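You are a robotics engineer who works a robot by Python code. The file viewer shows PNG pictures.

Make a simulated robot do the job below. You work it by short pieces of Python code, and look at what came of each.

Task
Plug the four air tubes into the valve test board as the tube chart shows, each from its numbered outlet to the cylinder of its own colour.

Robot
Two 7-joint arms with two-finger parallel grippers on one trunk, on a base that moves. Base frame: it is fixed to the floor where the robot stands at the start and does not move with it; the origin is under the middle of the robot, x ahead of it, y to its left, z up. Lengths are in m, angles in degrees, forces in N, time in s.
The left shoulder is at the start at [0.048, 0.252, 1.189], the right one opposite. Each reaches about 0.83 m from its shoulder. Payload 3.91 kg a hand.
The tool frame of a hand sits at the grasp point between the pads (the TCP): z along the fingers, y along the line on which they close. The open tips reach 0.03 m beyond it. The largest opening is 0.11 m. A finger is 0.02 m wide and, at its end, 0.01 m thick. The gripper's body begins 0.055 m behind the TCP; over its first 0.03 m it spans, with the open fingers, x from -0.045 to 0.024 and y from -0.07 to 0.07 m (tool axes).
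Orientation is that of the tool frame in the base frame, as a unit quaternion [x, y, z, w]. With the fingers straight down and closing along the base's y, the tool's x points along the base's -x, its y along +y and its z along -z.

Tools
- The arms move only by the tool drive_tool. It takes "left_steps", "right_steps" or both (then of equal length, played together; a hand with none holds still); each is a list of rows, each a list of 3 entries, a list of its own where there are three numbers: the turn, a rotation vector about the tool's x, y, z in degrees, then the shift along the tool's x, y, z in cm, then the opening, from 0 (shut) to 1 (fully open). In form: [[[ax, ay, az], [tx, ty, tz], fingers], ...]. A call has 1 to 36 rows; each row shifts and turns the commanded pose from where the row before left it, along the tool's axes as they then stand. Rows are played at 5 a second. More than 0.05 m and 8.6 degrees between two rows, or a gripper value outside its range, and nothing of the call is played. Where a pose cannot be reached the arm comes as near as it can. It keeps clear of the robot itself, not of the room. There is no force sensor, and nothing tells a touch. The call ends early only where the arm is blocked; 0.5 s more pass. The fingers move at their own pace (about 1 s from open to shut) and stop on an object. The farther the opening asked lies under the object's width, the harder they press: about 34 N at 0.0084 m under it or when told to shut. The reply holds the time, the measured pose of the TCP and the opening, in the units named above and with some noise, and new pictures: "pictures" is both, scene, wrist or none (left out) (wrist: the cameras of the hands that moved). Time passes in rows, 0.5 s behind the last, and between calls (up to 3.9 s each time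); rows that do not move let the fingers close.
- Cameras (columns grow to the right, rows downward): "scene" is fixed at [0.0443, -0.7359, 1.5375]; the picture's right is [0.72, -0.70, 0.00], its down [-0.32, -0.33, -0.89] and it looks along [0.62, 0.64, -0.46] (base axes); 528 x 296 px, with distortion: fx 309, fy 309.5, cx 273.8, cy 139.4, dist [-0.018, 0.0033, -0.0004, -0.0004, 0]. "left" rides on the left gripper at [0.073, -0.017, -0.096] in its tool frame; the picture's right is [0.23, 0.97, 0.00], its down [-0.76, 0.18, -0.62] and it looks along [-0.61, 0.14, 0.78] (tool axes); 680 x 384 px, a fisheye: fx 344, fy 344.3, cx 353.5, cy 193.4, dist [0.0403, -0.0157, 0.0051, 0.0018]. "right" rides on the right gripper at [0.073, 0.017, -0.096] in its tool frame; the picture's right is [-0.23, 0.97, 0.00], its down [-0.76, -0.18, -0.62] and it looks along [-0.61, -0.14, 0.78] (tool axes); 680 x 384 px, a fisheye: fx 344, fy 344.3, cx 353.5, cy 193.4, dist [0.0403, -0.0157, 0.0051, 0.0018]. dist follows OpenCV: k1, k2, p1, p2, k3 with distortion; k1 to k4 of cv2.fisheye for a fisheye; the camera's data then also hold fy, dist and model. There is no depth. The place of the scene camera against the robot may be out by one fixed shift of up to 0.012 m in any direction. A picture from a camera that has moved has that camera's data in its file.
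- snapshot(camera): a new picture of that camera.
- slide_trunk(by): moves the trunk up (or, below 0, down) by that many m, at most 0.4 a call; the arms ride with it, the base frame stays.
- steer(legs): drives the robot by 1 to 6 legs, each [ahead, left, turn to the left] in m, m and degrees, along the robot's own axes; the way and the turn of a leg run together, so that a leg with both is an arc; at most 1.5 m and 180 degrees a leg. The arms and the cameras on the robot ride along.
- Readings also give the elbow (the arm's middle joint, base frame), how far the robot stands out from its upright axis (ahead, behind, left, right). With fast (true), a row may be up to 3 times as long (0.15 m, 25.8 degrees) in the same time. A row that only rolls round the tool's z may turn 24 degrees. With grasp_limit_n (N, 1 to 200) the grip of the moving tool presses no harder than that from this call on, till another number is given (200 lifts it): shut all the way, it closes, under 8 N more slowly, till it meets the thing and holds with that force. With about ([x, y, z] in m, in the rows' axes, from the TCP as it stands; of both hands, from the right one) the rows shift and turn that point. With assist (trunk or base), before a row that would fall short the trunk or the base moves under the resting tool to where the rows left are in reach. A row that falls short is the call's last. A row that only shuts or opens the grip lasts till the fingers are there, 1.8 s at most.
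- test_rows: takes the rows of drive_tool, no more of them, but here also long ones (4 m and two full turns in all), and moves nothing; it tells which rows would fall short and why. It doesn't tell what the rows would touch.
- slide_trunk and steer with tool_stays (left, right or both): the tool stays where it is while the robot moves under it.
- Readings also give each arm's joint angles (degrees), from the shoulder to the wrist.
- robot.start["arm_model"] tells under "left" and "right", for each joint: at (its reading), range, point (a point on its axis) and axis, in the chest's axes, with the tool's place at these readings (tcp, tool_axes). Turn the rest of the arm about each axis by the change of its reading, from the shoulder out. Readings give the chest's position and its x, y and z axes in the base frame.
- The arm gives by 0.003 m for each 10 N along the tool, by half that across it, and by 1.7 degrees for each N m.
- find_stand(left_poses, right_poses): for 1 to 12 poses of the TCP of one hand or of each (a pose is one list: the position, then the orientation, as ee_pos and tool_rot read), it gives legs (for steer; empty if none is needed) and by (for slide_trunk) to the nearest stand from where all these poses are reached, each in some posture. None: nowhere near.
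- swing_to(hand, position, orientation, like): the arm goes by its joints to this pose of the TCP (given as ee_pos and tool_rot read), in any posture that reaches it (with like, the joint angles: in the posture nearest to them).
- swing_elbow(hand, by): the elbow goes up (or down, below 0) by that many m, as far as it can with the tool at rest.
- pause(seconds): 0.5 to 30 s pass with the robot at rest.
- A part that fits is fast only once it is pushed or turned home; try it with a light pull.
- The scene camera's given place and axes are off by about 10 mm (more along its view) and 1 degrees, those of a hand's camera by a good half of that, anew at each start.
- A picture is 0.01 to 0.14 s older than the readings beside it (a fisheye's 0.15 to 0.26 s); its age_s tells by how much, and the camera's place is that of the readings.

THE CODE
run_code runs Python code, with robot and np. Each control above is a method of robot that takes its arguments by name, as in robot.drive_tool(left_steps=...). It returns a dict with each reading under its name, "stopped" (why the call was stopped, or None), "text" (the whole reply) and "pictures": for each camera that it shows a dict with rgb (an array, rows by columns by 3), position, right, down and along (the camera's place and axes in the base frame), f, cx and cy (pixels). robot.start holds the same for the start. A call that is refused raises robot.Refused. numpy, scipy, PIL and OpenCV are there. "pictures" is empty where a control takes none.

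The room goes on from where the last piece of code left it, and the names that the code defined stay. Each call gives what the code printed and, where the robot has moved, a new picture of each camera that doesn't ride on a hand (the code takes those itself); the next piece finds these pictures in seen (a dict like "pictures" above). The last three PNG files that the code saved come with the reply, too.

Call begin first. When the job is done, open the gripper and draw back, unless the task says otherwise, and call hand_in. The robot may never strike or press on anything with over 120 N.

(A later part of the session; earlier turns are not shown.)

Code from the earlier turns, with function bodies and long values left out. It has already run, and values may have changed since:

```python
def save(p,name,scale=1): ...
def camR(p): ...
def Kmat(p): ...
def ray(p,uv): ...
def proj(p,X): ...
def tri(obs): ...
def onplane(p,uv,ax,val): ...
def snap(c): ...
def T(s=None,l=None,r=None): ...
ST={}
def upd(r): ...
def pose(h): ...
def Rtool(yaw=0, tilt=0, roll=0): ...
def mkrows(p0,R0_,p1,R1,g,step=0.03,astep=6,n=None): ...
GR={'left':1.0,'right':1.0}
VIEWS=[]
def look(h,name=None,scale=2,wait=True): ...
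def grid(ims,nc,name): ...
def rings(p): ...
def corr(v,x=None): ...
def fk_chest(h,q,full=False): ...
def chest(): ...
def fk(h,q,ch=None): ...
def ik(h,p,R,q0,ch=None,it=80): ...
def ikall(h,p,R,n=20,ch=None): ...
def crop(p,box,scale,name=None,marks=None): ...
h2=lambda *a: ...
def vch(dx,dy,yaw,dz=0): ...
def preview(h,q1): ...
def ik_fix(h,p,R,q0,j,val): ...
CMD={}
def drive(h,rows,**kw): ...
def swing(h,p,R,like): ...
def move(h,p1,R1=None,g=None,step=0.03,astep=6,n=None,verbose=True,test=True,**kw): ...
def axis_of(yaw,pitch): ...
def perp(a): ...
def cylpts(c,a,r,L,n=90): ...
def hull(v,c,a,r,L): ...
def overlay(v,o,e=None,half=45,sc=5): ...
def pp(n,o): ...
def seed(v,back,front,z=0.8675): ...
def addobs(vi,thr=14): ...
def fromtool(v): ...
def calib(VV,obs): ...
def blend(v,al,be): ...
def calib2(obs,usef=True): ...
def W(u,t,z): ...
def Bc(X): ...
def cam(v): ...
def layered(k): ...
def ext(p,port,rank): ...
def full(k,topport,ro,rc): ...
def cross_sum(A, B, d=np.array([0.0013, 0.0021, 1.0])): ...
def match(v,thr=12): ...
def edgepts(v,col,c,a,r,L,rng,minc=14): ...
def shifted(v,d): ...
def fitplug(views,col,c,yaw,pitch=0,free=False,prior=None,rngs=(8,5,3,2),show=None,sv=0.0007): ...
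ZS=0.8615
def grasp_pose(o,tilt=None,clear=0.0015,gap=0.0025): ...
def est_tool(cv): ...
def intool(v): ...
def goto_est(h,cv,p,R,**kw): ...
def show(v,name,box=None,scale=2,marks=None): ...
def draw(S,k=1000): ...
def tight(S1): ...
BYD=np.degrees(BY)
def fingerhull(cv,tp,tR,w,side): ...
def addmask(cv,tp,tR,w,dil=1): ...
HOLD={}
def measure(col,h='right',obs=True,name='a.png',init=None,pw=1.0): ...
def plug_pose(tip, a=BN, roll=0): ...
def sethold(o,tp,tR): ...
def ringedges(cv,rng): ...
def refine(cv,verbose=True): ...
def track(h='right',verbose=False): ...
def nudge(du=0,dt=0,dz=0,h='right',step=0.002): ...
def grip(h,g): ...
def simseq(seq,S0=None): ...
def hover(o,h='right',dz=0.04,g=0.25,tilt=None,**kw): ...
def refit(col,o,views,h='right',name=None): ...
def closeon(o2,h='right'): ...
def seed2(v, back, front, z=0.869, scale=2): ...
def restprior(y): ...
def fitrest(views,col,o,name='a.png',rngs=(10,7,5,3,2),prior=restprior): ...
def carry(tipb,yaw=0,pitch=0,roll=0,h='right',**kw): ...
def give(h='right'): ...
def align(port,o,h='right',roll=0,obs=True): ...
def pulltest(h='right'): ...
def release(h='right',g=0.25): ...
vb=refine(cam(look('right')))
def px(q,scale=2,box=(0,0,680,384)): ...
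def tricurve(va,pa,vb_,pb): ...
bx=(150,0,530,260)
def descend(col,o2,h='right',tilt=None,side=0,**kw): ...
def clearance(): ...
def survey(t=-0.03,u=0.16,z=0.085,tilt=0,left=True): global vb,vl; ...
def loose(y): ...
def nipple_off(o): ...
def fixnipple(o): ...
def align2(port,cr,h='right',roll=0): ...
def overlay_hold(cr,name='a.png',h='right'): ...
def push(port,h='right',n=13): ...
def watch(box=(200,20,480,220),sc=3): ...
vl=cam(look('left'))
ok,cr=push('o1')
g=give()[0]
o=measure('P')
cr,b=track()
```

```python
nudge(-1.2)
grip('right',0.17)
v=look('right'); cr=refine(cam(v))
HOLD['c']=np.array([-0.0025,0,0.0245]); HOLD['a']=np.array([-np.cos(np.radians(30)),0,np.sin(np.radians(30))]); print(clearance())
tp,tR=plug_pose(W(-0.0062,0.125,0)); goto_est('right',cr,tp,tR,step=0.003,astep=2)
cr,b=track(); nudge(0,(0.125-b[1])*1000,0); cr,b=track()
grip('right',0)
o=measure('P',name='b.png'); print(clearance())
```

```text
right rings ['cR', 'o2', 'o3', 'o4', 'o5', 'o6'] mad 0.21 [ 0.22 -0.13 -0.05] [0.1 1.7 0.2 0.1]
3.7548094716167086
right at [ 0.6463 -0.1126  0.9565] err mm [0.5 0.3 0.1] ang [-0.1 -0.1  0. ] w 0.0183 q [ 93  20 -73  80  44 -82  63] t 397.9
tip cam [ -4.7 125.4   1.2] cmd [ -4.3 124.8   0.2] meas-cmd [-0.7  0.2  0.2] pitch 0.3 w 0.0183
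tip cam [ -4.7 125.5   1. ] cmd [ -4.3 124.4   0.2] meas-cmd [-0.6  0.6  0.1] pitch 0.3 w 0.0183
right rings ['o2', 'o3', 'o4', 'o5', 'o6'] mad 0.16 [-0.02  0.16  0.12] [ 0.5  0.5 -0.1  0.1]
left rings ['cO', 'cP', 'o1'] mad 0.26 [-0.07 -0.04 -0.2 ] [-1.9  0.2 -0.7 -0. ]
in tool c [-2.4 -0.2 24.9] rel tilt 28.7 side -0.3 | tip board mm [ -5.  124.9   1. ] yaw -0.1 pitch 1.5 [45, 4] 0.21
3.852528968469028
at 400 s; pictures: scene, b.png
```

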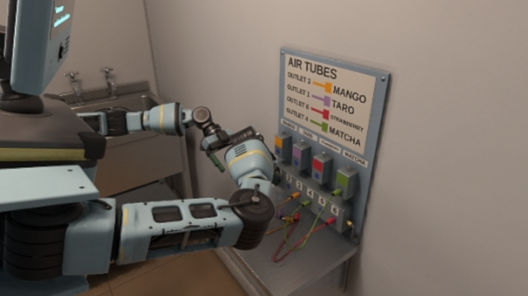

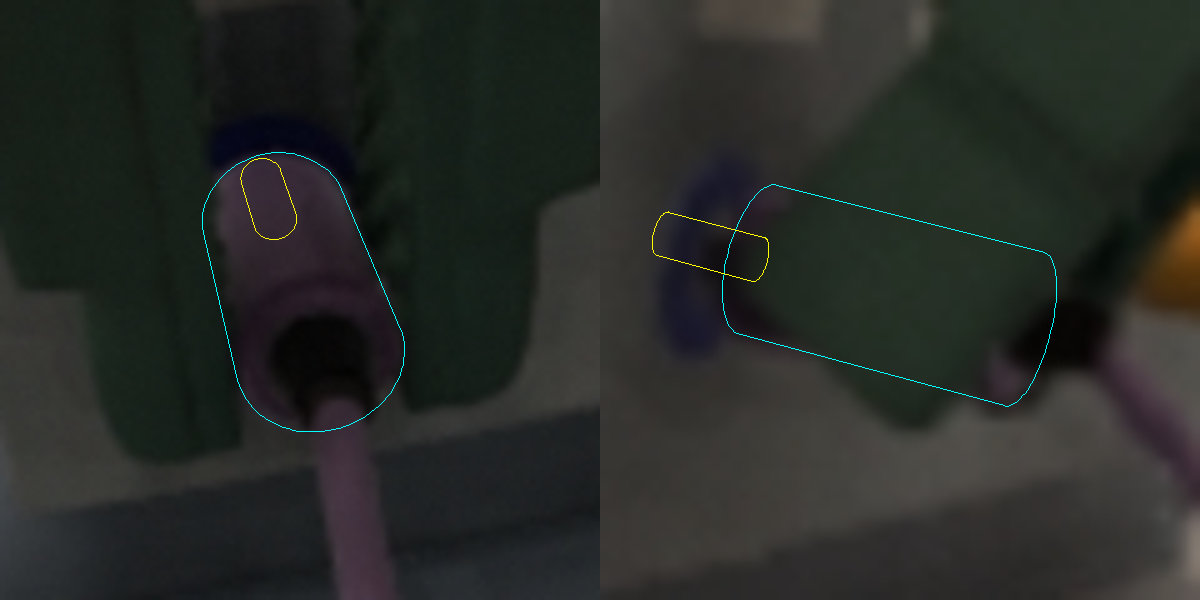

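```python
ok,cr=push('o1'); print(ok)
o=measure('P'); print(clearance())
```

```text
tip cam [ -5.3 124.8   0.9] cmd [ -6.4 124.1   0.2] meas-cmd [ 1.2  1.5 -0.3] pitch 1.4 w 0.0122
tip cam [ -5.  124.8   1.1] cmd [ -8.4 124.1   0.2] meas-cmd [ 3.1  1.6 -0.3] pitch 1.2 w 0.0122
tip cam [ -5.3 124.7   0.9] cmd [-10.4 124.1   0.2] meas-cmd [ 5.1  1.5 -0.2] pitch 1.0 w 0.0122
tip cam [ -9.  124.7   1. ] cmd [-12.4 124.1   0.2] meas-cmd [ 2.8  0.6 -0.5] pitch 1.1 w 0.0122
tip cam [ -9.1 124.7   0.9] cmd [-14.4 124.1   0.2] meas-cmd [ 4.7  0.5 -0.5] pitch 0.9 w 0.0122
True
right rings ['o2', 'o3', 'o4', 'o5', 'o6'] mad 0.17 [-0.01  0.14  0.1 ] [-0.2  0.3 -0.5  0.1]
left rings ['cO'] mad 0.44 [-0.08 -0.06  0.02] [-0.8  0.5 -0.1 -0. ]
in tool c [-2.1 -0.1 24.6] rel tilt 29.0 side -0.2 | tip board mm [ -8.7 124.7   0.9] yaw -0.3 pitch 0.7 [44, 3] 0.25
3.479847189606762
at 406 s; pictures: scene, a.png
```

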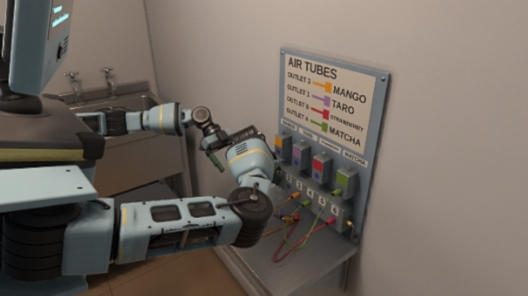

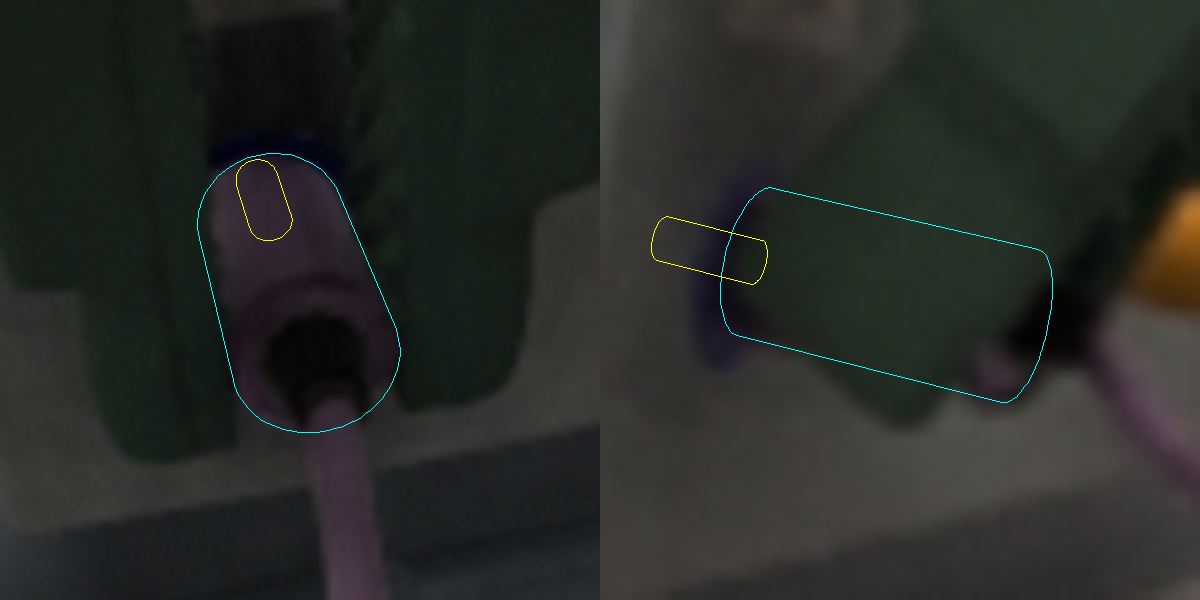

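```python
cr,b=track(); nudge(-1.5); cr,b=track()
print(pulltest()); release()
move('left',W(0.16,0.29,0.06),Rtool(-80,35))
survey(t=0.03,u=0.17,z=0.10,tilt=0,left=False); show(vl,'a.png',(150,0,530,260),3)
```

```text
tip cam [ -8.7 124.7   0.9] cmd [-14.1 124.1   0.2] meas-cmd [ 4.7  0.5 -0.5] pitch 0.7 w 0.0122
tip cam [ -8.7 124.7   0.9] cmd [-15.6 124.1   0.2] meas-cmd [ 6.3  0.6 -0.5] pitch 0.6 w 0.0122
tip cam [ -8.6 124.7   1. ] cmd [ -9.8 124.1   0.2] meas-cmd [ 0.5  0.6 -0.4] pitch 1.1 w 0.0122
tip cam [ -8.7 124.7   0.9] cmd [ -7.2 124.1   0.2] meas-cmd [-2.   0.6 -0.4] pitch 1.5 w 0.0122
moved under pull mm -0.08 give -2.0
True
left at [0.5376 0.0675 0.997 ] err mm [0.  1.9 0.6] ang [ 0.  -0.3  0.3] w 0.1101 q [103  36 -85  95  97 -58 -24] t 414.3
at 417 s; pictures: scene, b.png, a.png
```

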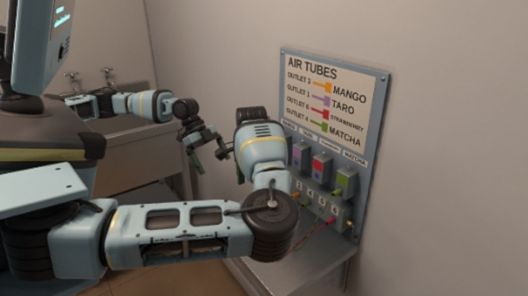

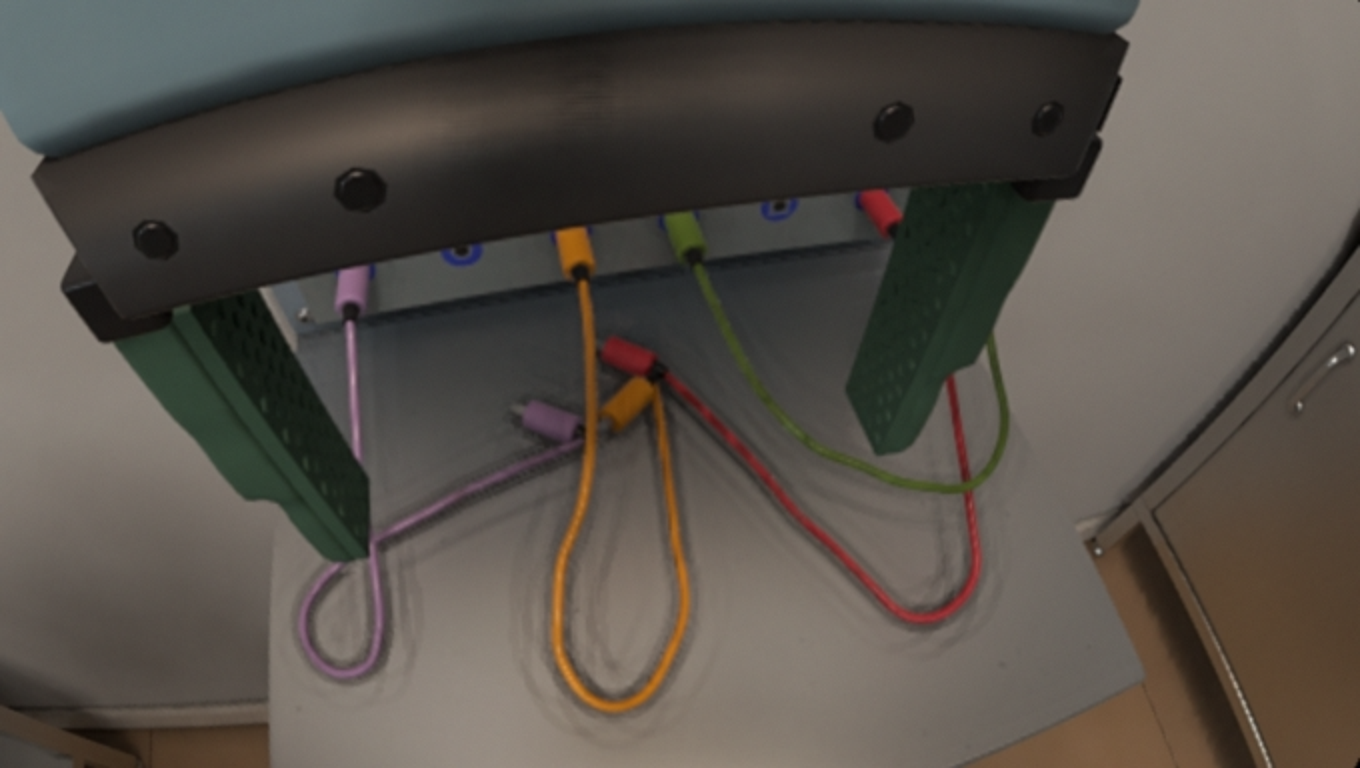

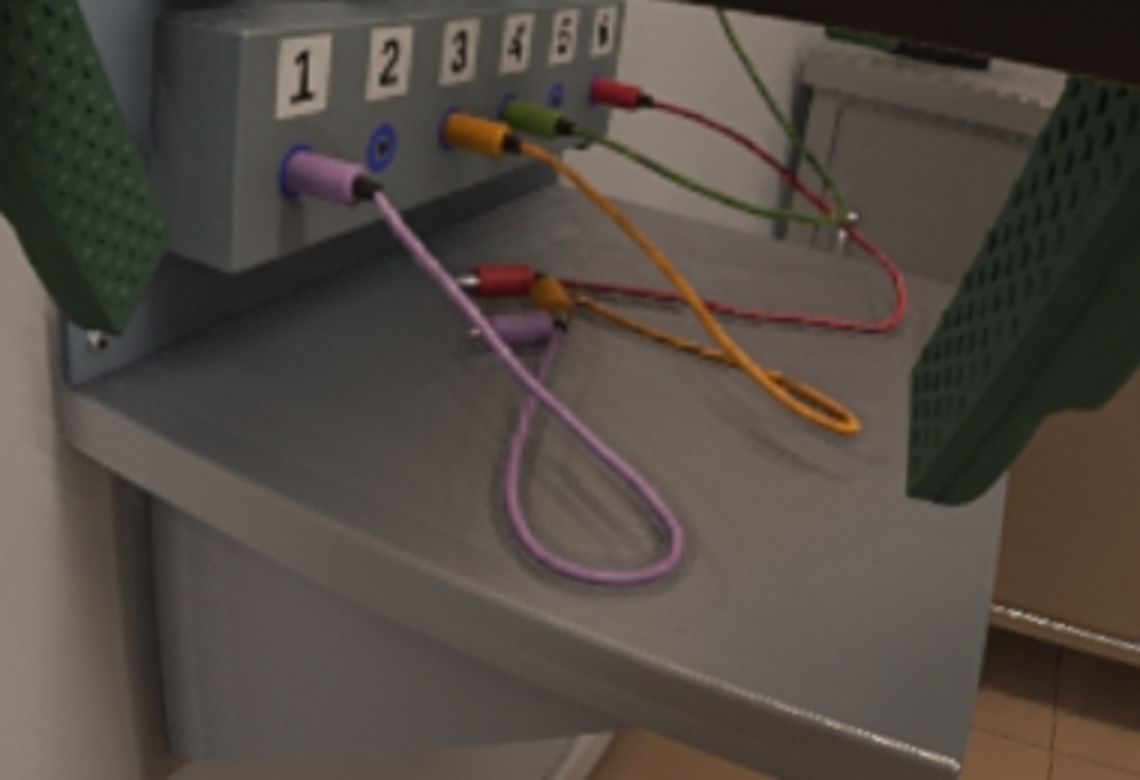

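```python
OL=tricurve(vb,[px(q) for q in [(661,410),(666,460),(672,510),(681,570),(685,610)]],vl,[px(q,3,bx) for q in [(575,297),(620,316),(670,338),(720,353),(780,376),(830,402),(855,426)]]); print(OL.round(4))
print('green',tricurve(vb,[px(q) for q in [(712,300),(745,370),(800,437),(870,470),(940,488)]],vl,[px(q,3,bx) for q in [(575,128),(630,156),(700,188),(770,212),(840,218)]]).round(3))
grip('right',0.19)
move('right',W(0.095,-0.001,0.0),Rtool(BYD,3),step=0.015)
v=refine(cam(look('right')),False); vl2=refine(cam(look('left',wait=False)),False)
mk=[W(*q) for q in OL]
show(v,'b.png',marks=proj(v,mk)); show(vl2,'a.png',(200,30,480,230),3,marks=proj(vl2,mk))
```

```text
[[ 0.056  -0.0051 -0.0693]
 [ 0.0828 -0.0012 -0.0707]
 [ 0.108   0.0021 -0.0717]
 [ 0.1367  0.0051 -0.0713]
 [ 0.1542  0.0076 -0.0719]]
green [[ 0.051 -0.027 -0.004]
 [ 0.084 -0.032 -0.013]
 [ 0.114 -0.046 -0.021]
 [ 0.133 -0.07  -0.026]
 [ 0.146 -0.098 -0.03 ]]
right at [ 0.5714 -0.2285  0.937 ] err mm [1.9 2.4 0.6] ang [-0.1  0.1  0.1] w 0.0212 q [ 96  37 -78  84  76 -90  52] t 420.8
at 421 s; pictures: scene, b.png, a.png
```

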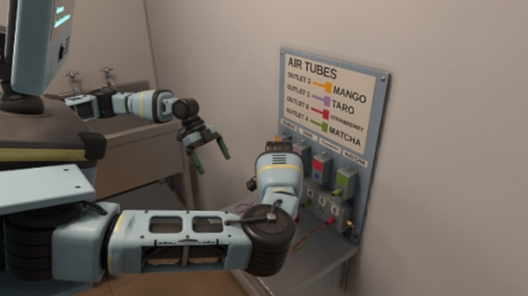

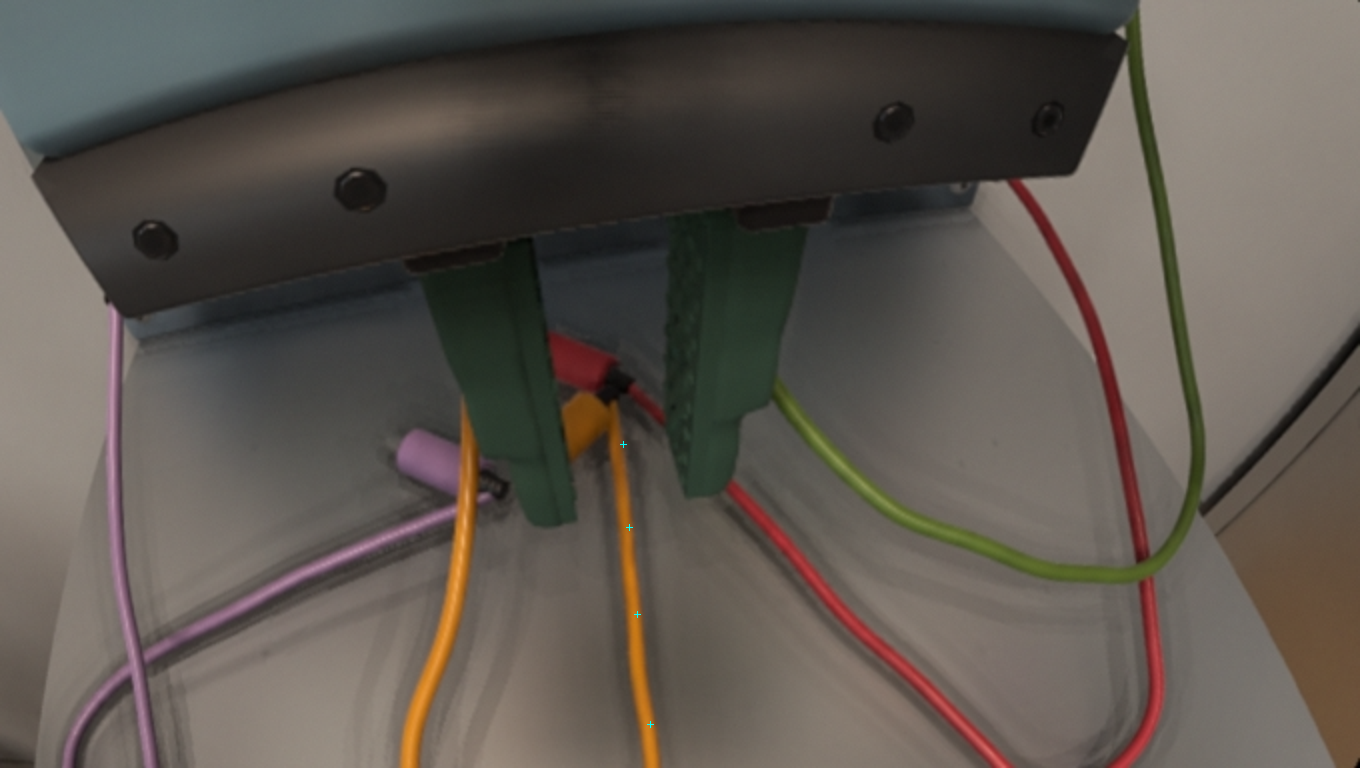

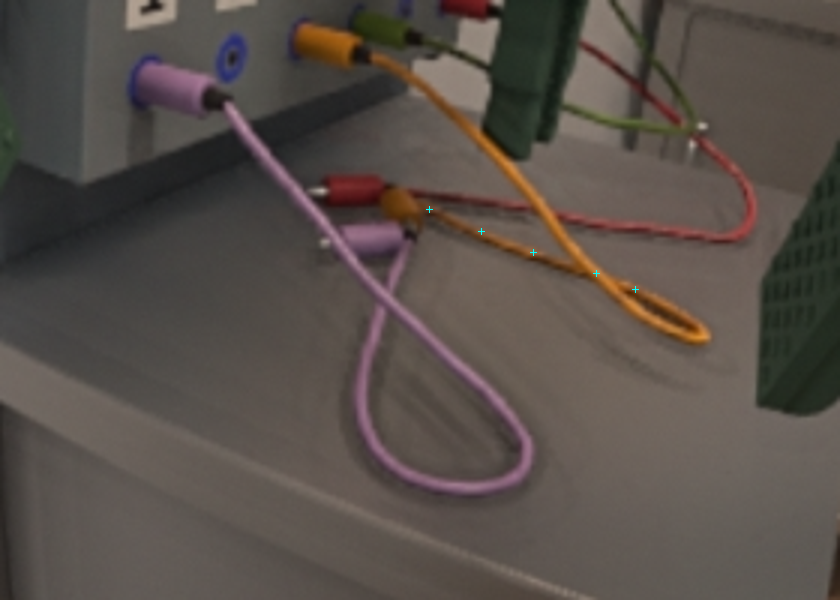

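```python
goto_est('right',v,W(0.095,0.0005,-0.0437),Rtool(BYD+6,1),step=0.01)
GR['right']=0; drive('right',[[[0,0,0],[0,0,0],0]],grasp_limit_n=12); upd(robot.pause(seconds=0.5)); print(ST['right_width'])
move('left',W(0.20,0.30,0.08),Rtool(-78,30),verbose=False)
ims=[]
move('right',W(0.105,0.0,-0.035),step=0.006,verbose=False)
move('right',W(0.16,0.01,-0.035),Rtool(BYD-10,1),step=0.008); ims.append(watch((170,30,490,250),3))
move('right',W(0.215,0.02,-0.035),Rtool(BYD-30,1),step=0.008,astep=3); ims.append(watch((170,30,490,250),3))
grid(ims,2,'a.png'); show(look('right'),'b.png',scale=1)
```

```text
right at [ 0.5681 -0.2298  0.8948] err mm [-0.1  1.3  2.2] ang [ 0.2 -0.1  0.2] w 0.0212 q [ 93  36 -79  81  75 -87  44] t 422.6
0.0032
right at [ 0.5075 -0.213   0.9017] err mm [ 1.4 -0.3  0.3] ang [ 0.  -0.2  0.1] w 0.0032 q [ 91  41 -78  97  74 -90  72] t 428.1
right at [ 0.4539 -0.1969  0.9015] err mm [ 1.3 -0.3  0.1] ang [-0.1  0.1 -0. ] w 0.0032 q [ 88  43 -78 110  72 -92 101] t 430.4
at 431 s; pictures: scene, a.png, b.png
```

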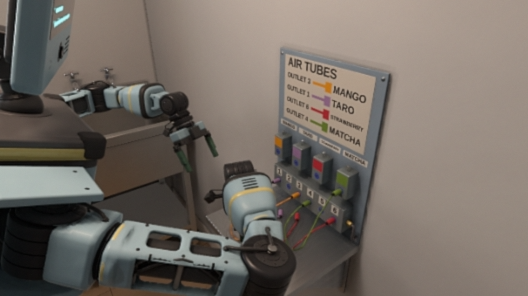

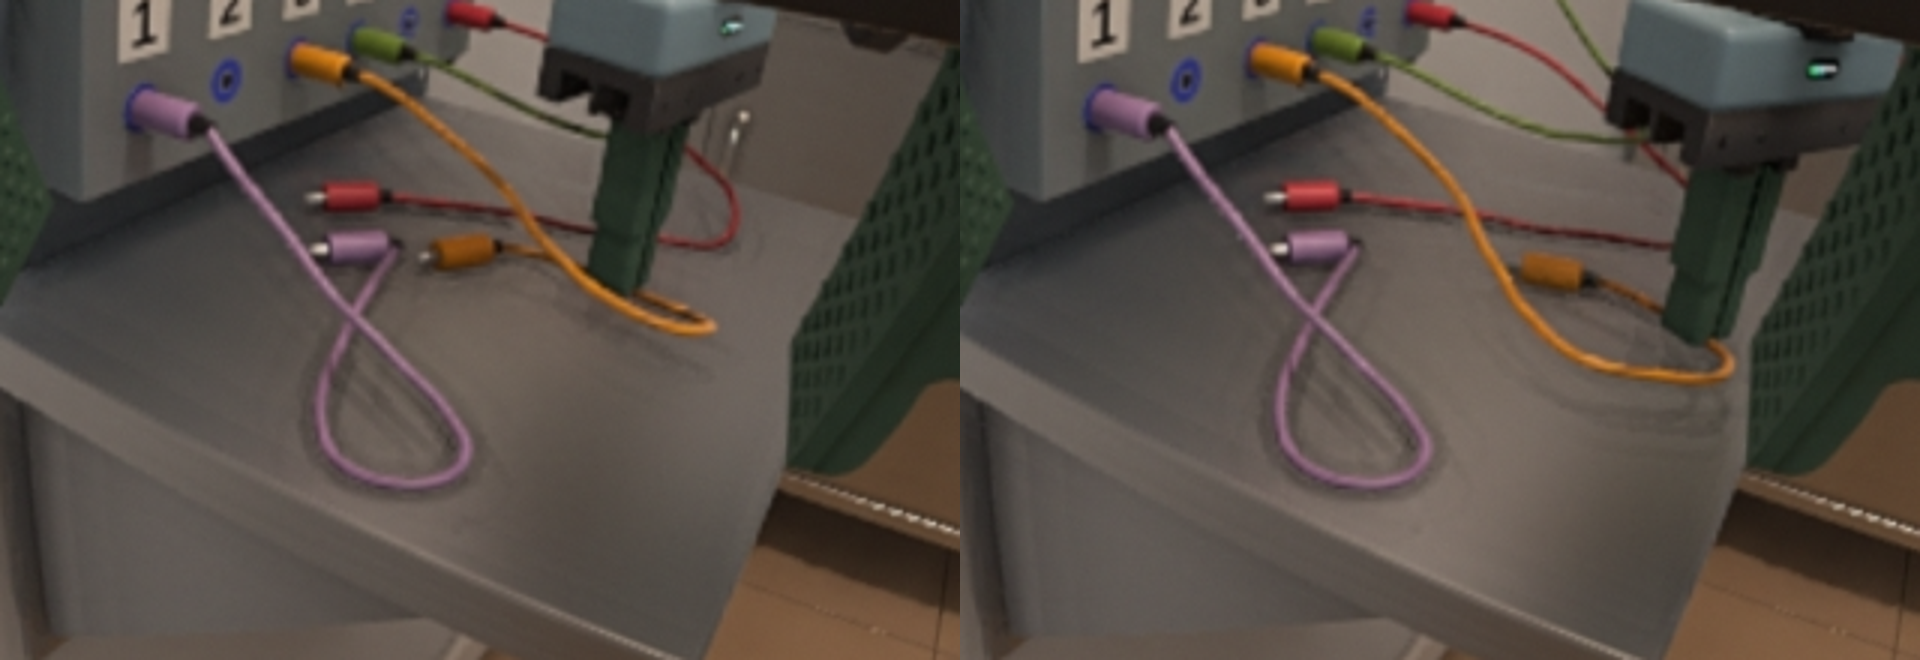

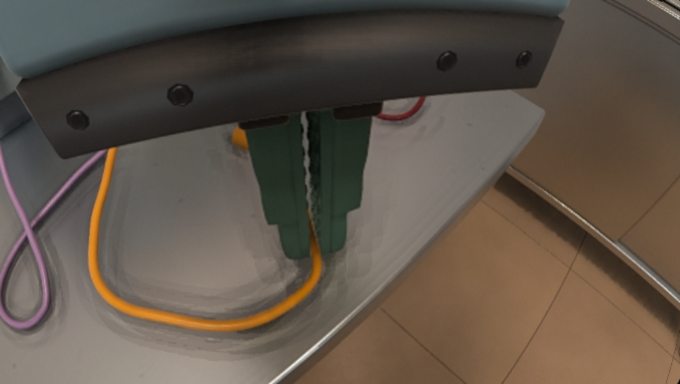

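```python
move('right',W(0.21,0.025,-0.038),Rtool(BYD-55,1),step=0.008,astep=3)
move('right',W(0.21,0.025,-0.042),step=0.008,verbose=False)
GR['right']=0.2; drive('right',[[[0,0,0],[0,0,0],0.2]],grasp_limit_n=200)
move('right',W(0.21,0.025,0.03),step=0.012,verbose=False)
survey(t=0.03,u=0.19,z=0.09,tilt=-5,left=False); show(vl,'a.png',(150,0,530,260),3)
```

```text
right at [ 0.4597 -0.192   0.8983] err mm [ 1.6  0.2 -0.1] ang [ 0.1  0.  -0.1] w 0.0032 q [ 86  41 -75 108  70 -94 125] t 433.7
at 441 s; pictures: scene, b.png, a.png
```

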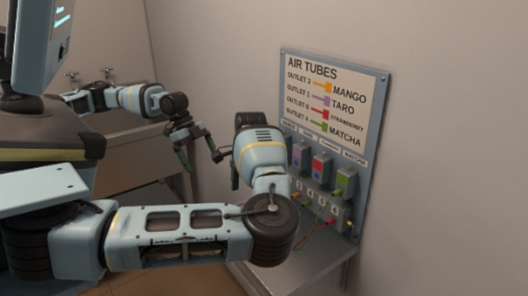

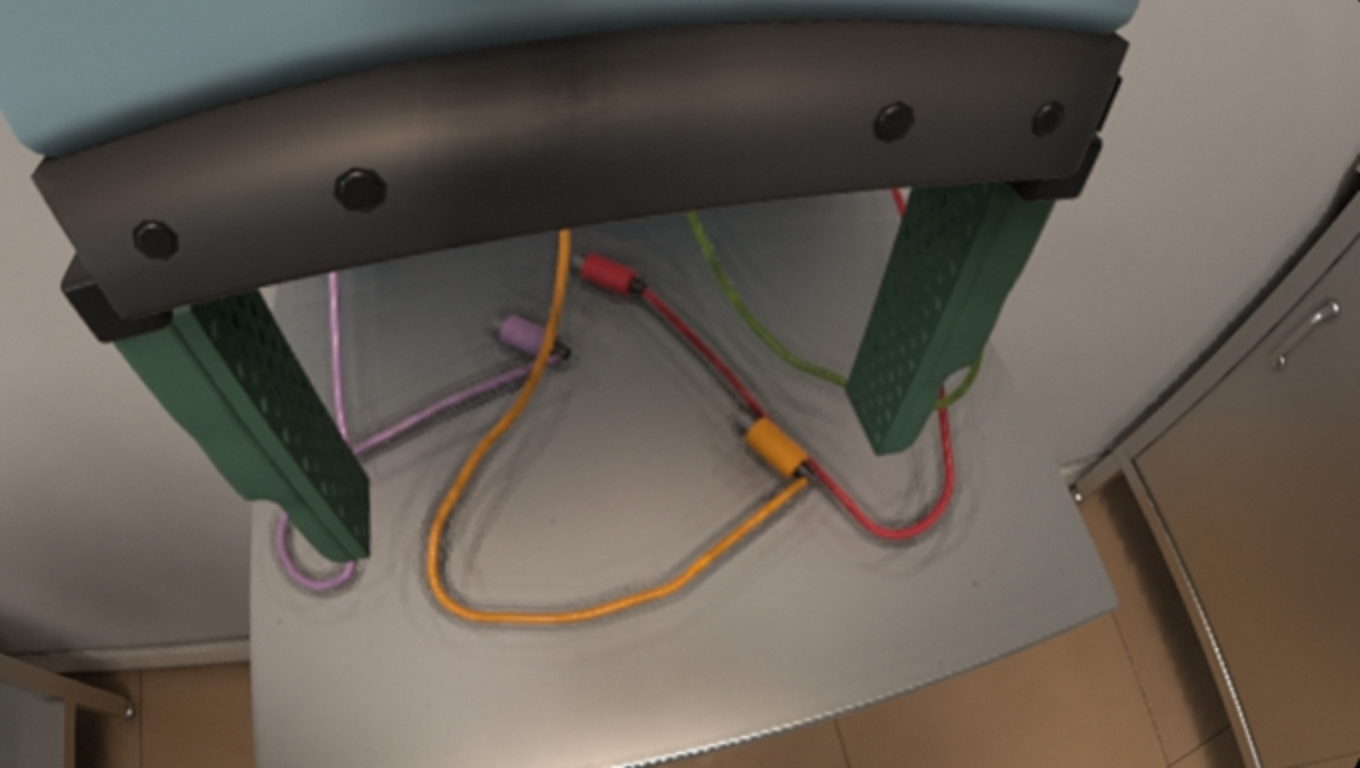

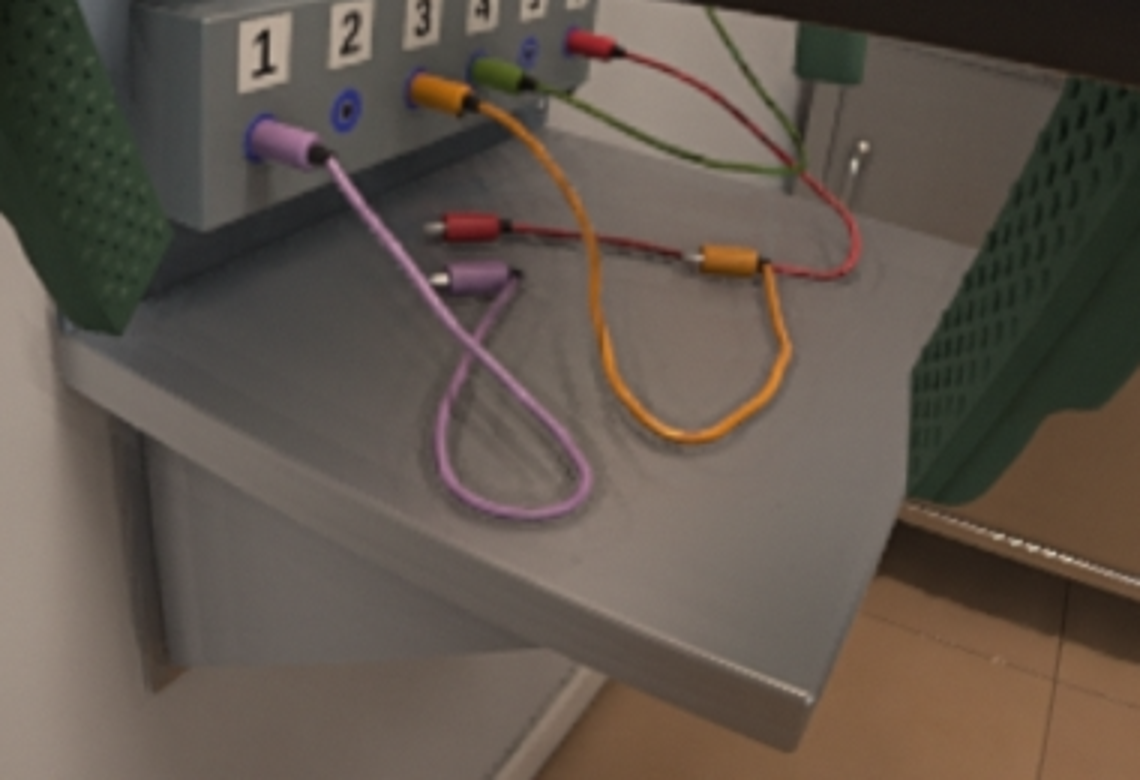

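```python
def onsh(v,q,z=0.003): return Bc(onplane(v,px(q),2,ZS+z))
A=onsh(vb,(790,494),0.005); Bq=onsh(vb,(700,565)); print(A,Bq,onsh(vb,(775,447),0.007))
def pinch(P,yawrel,h='right',g=0.19,tilt=0):
    grip(h,g)
    move(h,W(P[0],P[1],-0.005),Rtool(BYD+yawrel,tilt),step=0.02,verbose=False)
    v=refine(cam(look(h)),False)
    goto_est(h,v,W(P[0],P[1],-0.0442),Rtool(BYD+yawrel,tilt),step=0.01)
    GR[h]=0; drive(h,[[[0,0,0],[0,0,0],0]],grasp_limit_n=12); upd(robot.pause(seconds=0.5)); print('width',ST[h+'_width'])
def unpinch(h='right',up=0.07):
    p,R=CMD[h]; b=Bc(p); move(h,W(b[0],b[1],-0.042),R,step=0.008,verbose=False)
    GR[h]=0.2; drive(h,[[[0,0,0],[0,0,0],0.2]],grasp_limit_n=200)
    move(h,W(b[0],b[1],-0.042+up),R,step=0.012,verbose=False)
P=A*0.3+Bq*0.7; yr=np.degrees(np.arctan2(A[1]-Bq[1],-(A[0]-Bq[0]))); print(P,yr)
pinch(P,yr)
move('right',W(P[0]+0.005,P[1]+0.003,-0.038),step=0.005,verbose=False)
move('right',W(P[0]+0.038,P[1]+0.028,-0.038),Rtool(BYD+yr-8,0),step=0.006)
unpinch()
survey(t=0.02,u=0.20,z=0.08,tilt=-8,left=False); show(vl,'a.png',(150,0,530,260),3)
```

```text
[ 0.1565 -0.0471 -0.0699] [ 0.1774 -0.002  -0.0719] [ 0.1343 -0.0471 -0.0679]
[ 0.1711 -0.0156 -0.0713] -65.1221175809455
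right at [ 0.4944 -0.2356  0.8928] err mm [ 2.8  0.8 -0.2] ang [-0.2  0.1  0.1] w 0.0211 q [ 88  45 -78 100  74 -89 125] t 446.1
width 0.0029
right at [ 0.4583 -0.2041  0.8984] err mm [ 0.7  0.6 -0. ] ang [-0.1 -0.2 -0.1] w 0.0034 q [ 88  44 -78 108  73 -91 142] t 450.5
at 458 s; pictures: scene, b.png, a.png
```

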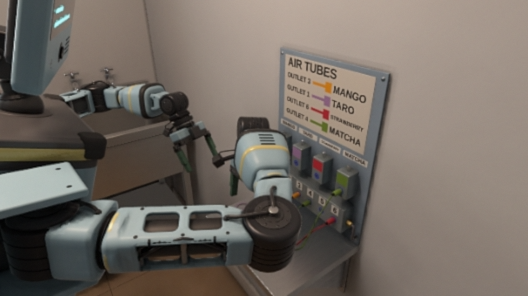

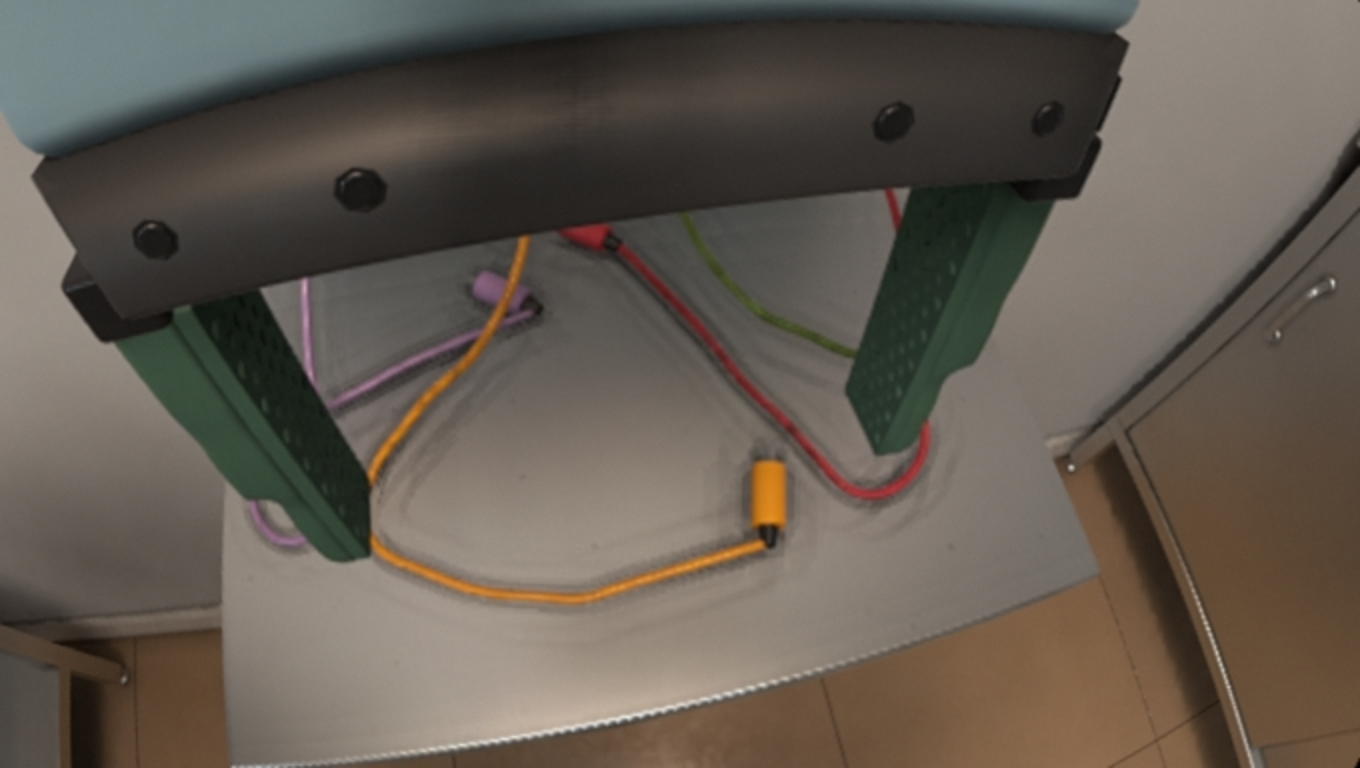

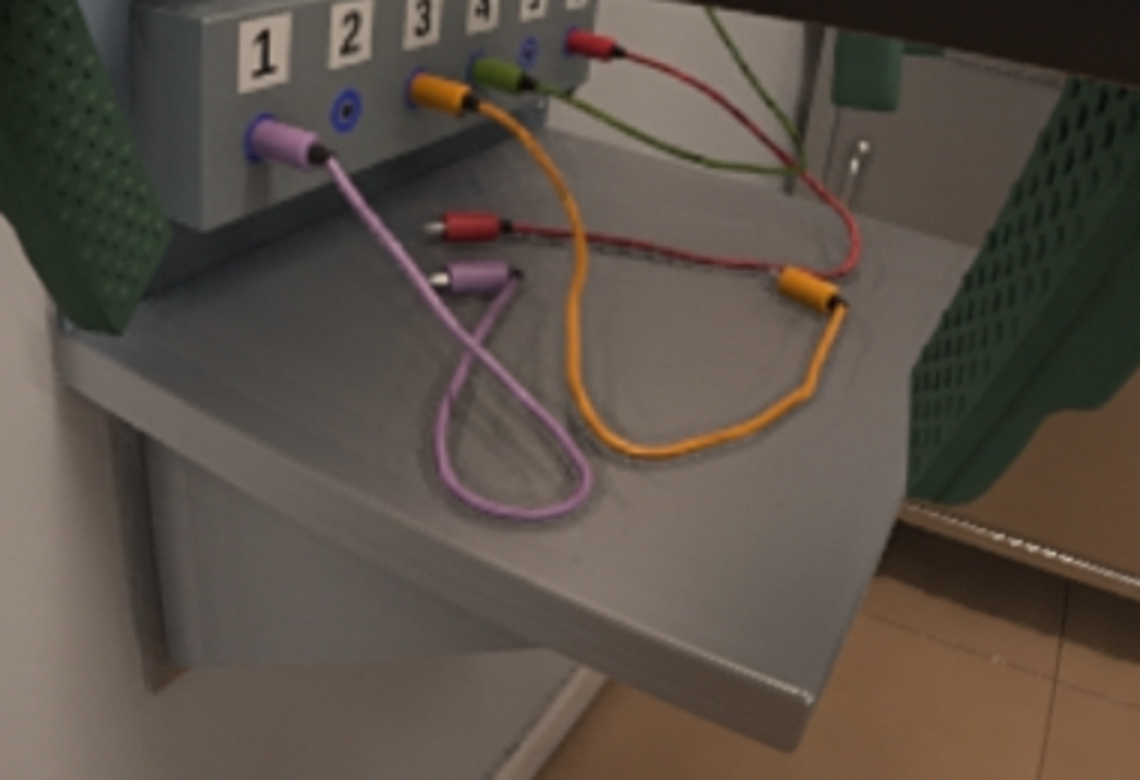

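```python
oO2=fitrest([vb,vl],'O',seed2(vb,(769,522),(769,466)),name=None)
def pick(col,o,views,tilt,gap=0.004,h='right',g=0.24,side=0):
    grip(h,g)
    gp,gR=grasp_pose(o,tilt=tilt,gap=gap)
    move(h,gp+[0,0,0.07],gR,verbose=False); move(h,gp+[0,0,0.03],gR,step=0.012,verbose=False)
    cv=refine(cam(look(h)),False)
    o3=fitrest([cv]+views,col,o,name='b.png',rngs=(6,4,2))
    assert o3['mad']<0.35 and abs(o3['yaw']-o['yaw'])<6 and np.linalg.norm(o3['c']-o['c'])<0.004
    a=descend(col,o3,h,tilt=tilt,gap=gap,clear=0.001,side=side)
    tp,tR=est_tool(refine(cam(VIEWS[-1]),False)); low=min((tp+tR@[sx*0.01,0,0.03])[2] for sx in(1,-1))-ZS
    if low>0.0008:
        p,R=CMD[h]; move(h,p-[0,0,low-0.0002],R,verbose=False); tp,tR=est_tool(refine(cam(look(h)),False)); sethold(o3,tp,tR); print('lowered; in tool',HOLD['c']*1000)
    b=closeon(o3,h); grid([a,b],2,'a.png'); HOLD['col']=col
    return o3
o3=pick('O',oO2,[vb,vl],22)
```

```text
fit [ 0.4837 -0.2639  0.8687] yaw -24.2 pitch -1.5 r 0.0067 L 0.0255 [56, 29] 0.24
  shifts [-0.2  0.1  0.2 -0.3] board [ 0.1765 -0.0434 -0.0677]
fit [ 0.4834 -0.2639  0.8688] yaw -23.9 pitch -0.7 r 0.0067 L 0.0255 [85, 54, 29] 0.21
  shifts [ 0.4 -0.1 -0.4 -0.1 -0.  -0.3] board [ 0.1768 -0.0435 -0.0676]
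right at [ 0.4727 -0.2578  0.8929] err mm [ 1.4  1.7 -1.3] ang [-0.1 -0.4  0.2] w 0.0265 q [ 91  52 -88 118  50 -84  93] t 463.3
plug in tool [-0.9  1.  27. ] lowest finger corner mm 0.3
width 0.0121
at 465 s; pictures: scene, b.png, a.png
```

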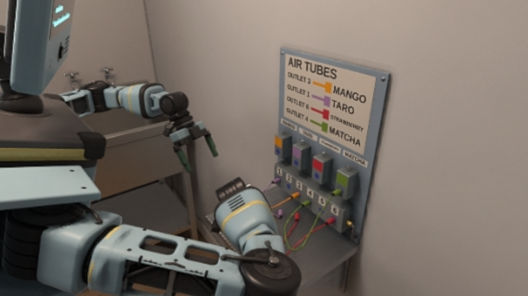

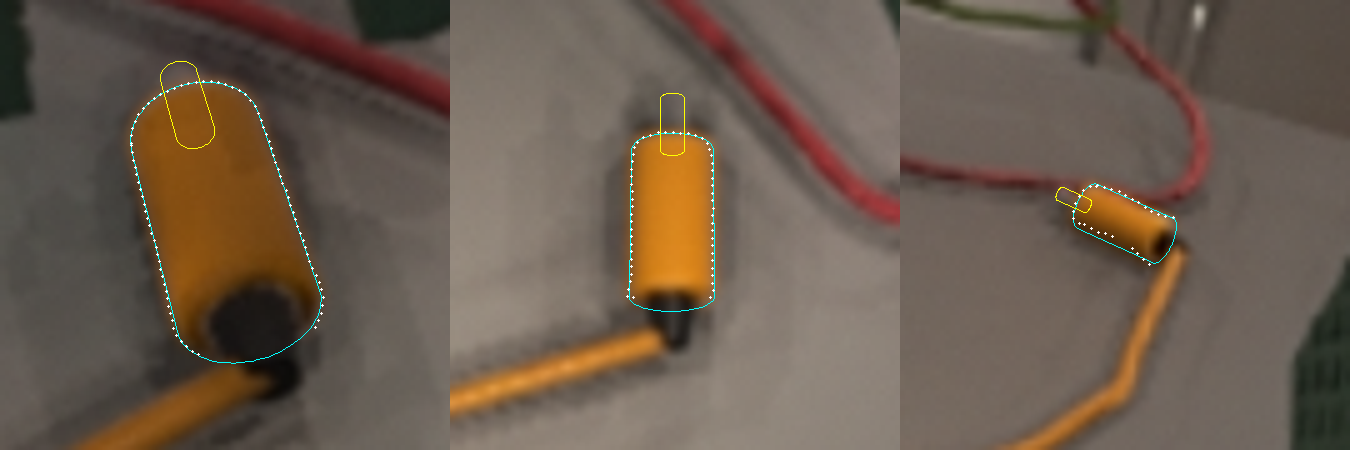

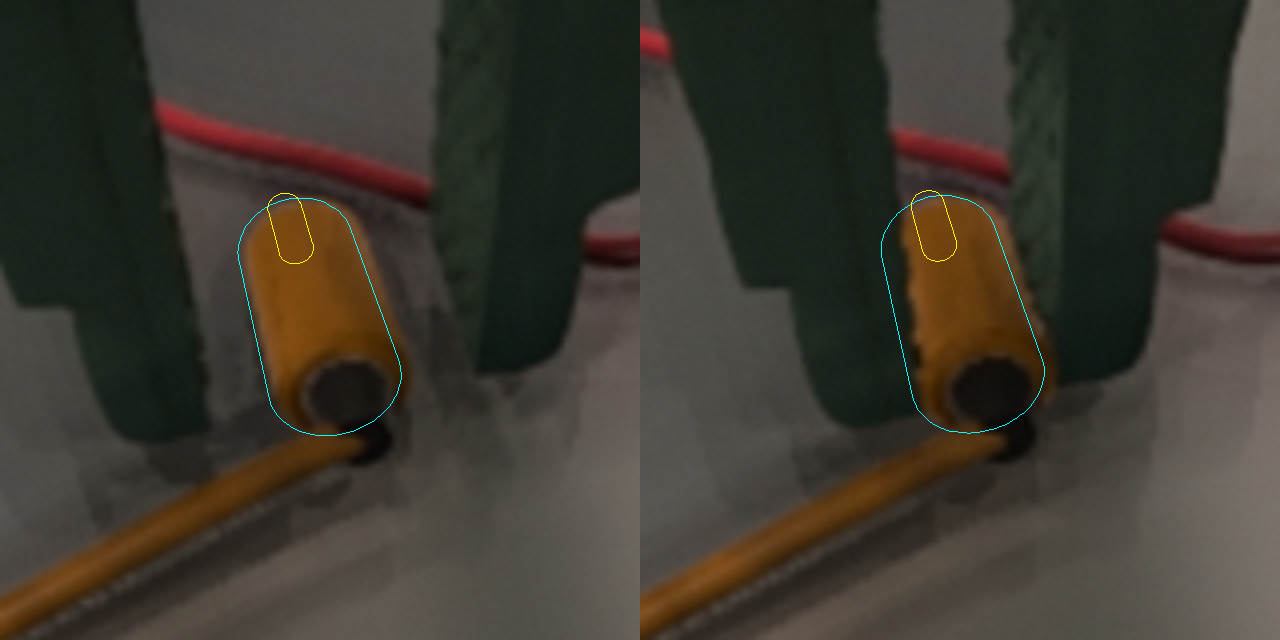

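```python
carry((0.155,-0.04,0.0),-10)
carry((0.12,0.04,0.10),0)
carry((0.05,0.13,0.11),0)
carry((0.014,0.135,0.105),0)
move('left',W(0.09,0.31,0.125),Rtool(-86,50))
o=measure('O'); fixnipple(o); print(clearance())
show(o['views'][1],'b.png')
```

```text
right at [ 0.4743 -0.255   0.9607] err mm [ 1.1 -1.6 -0.2] ang [0.1 0.1 0. ] w 0.0121 q [ 96  55 -83 123  57 -88  84] t 466.4
right at [ 0.518  -0.1836  1.0612] err mm [ 2.2 -0.   0.3] ang [-0.  -0.1  0.1] w 0.0121 q [109  42 -79 113  70 -94  75] t 469.0
right at [ 0.5957 -0.1005  1.0724] err mm [0.2 1.5 1.5] ang [ 0.  -0.2  0. ] w 0.0121 q [111  23 -80  88  68 -92  69] t 471.4
right at [ 0.6329 -0.1005  1.0653] err mm [ 1.1  0.6 -0.6] ang [ 0.  -0.1  0. ] w 0.0121 q [111  19 -80  78  66 -89  63] t 472.6
left at [0.6105 0.0754 1.062 ] err mm [ 1.1 -2.2  0.6] ang [-0.1  0.1 -0.2] w 0.1101 q [100  30 -72  72 115 -65 -52] t 473.8
right rings ['cG', 'cO', 'cP', 'cR', 'o1', 'o2', 'o3', 'o4', 'o5', 'o6'] mad 0.27 [ 0.3  -0.09  0.02] [-0.2  1.9 -0.3  0.1]
left rings ['cO', 'o1', 'o2'] mad 0.29 [-0.05 -0.07 -0.09] [-1.7  0.5 -0.6  0.2]
in tool c [-1.6 -0.2 29.5] rel tilt 19.0 side 0.3 | tip board mm [ 12.  135.4 104.5] yaw 0.5 pitch 3.9 [53, 30] 0.22
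nipple off mm -0.30 contrast 29
  tip [ 11.6 135.3 104.2] in tool [-1.9 -0.2 29.9] clearance 5.2
5.161652316284016
at 474 s; pictures: scene, a.png, b.png
```

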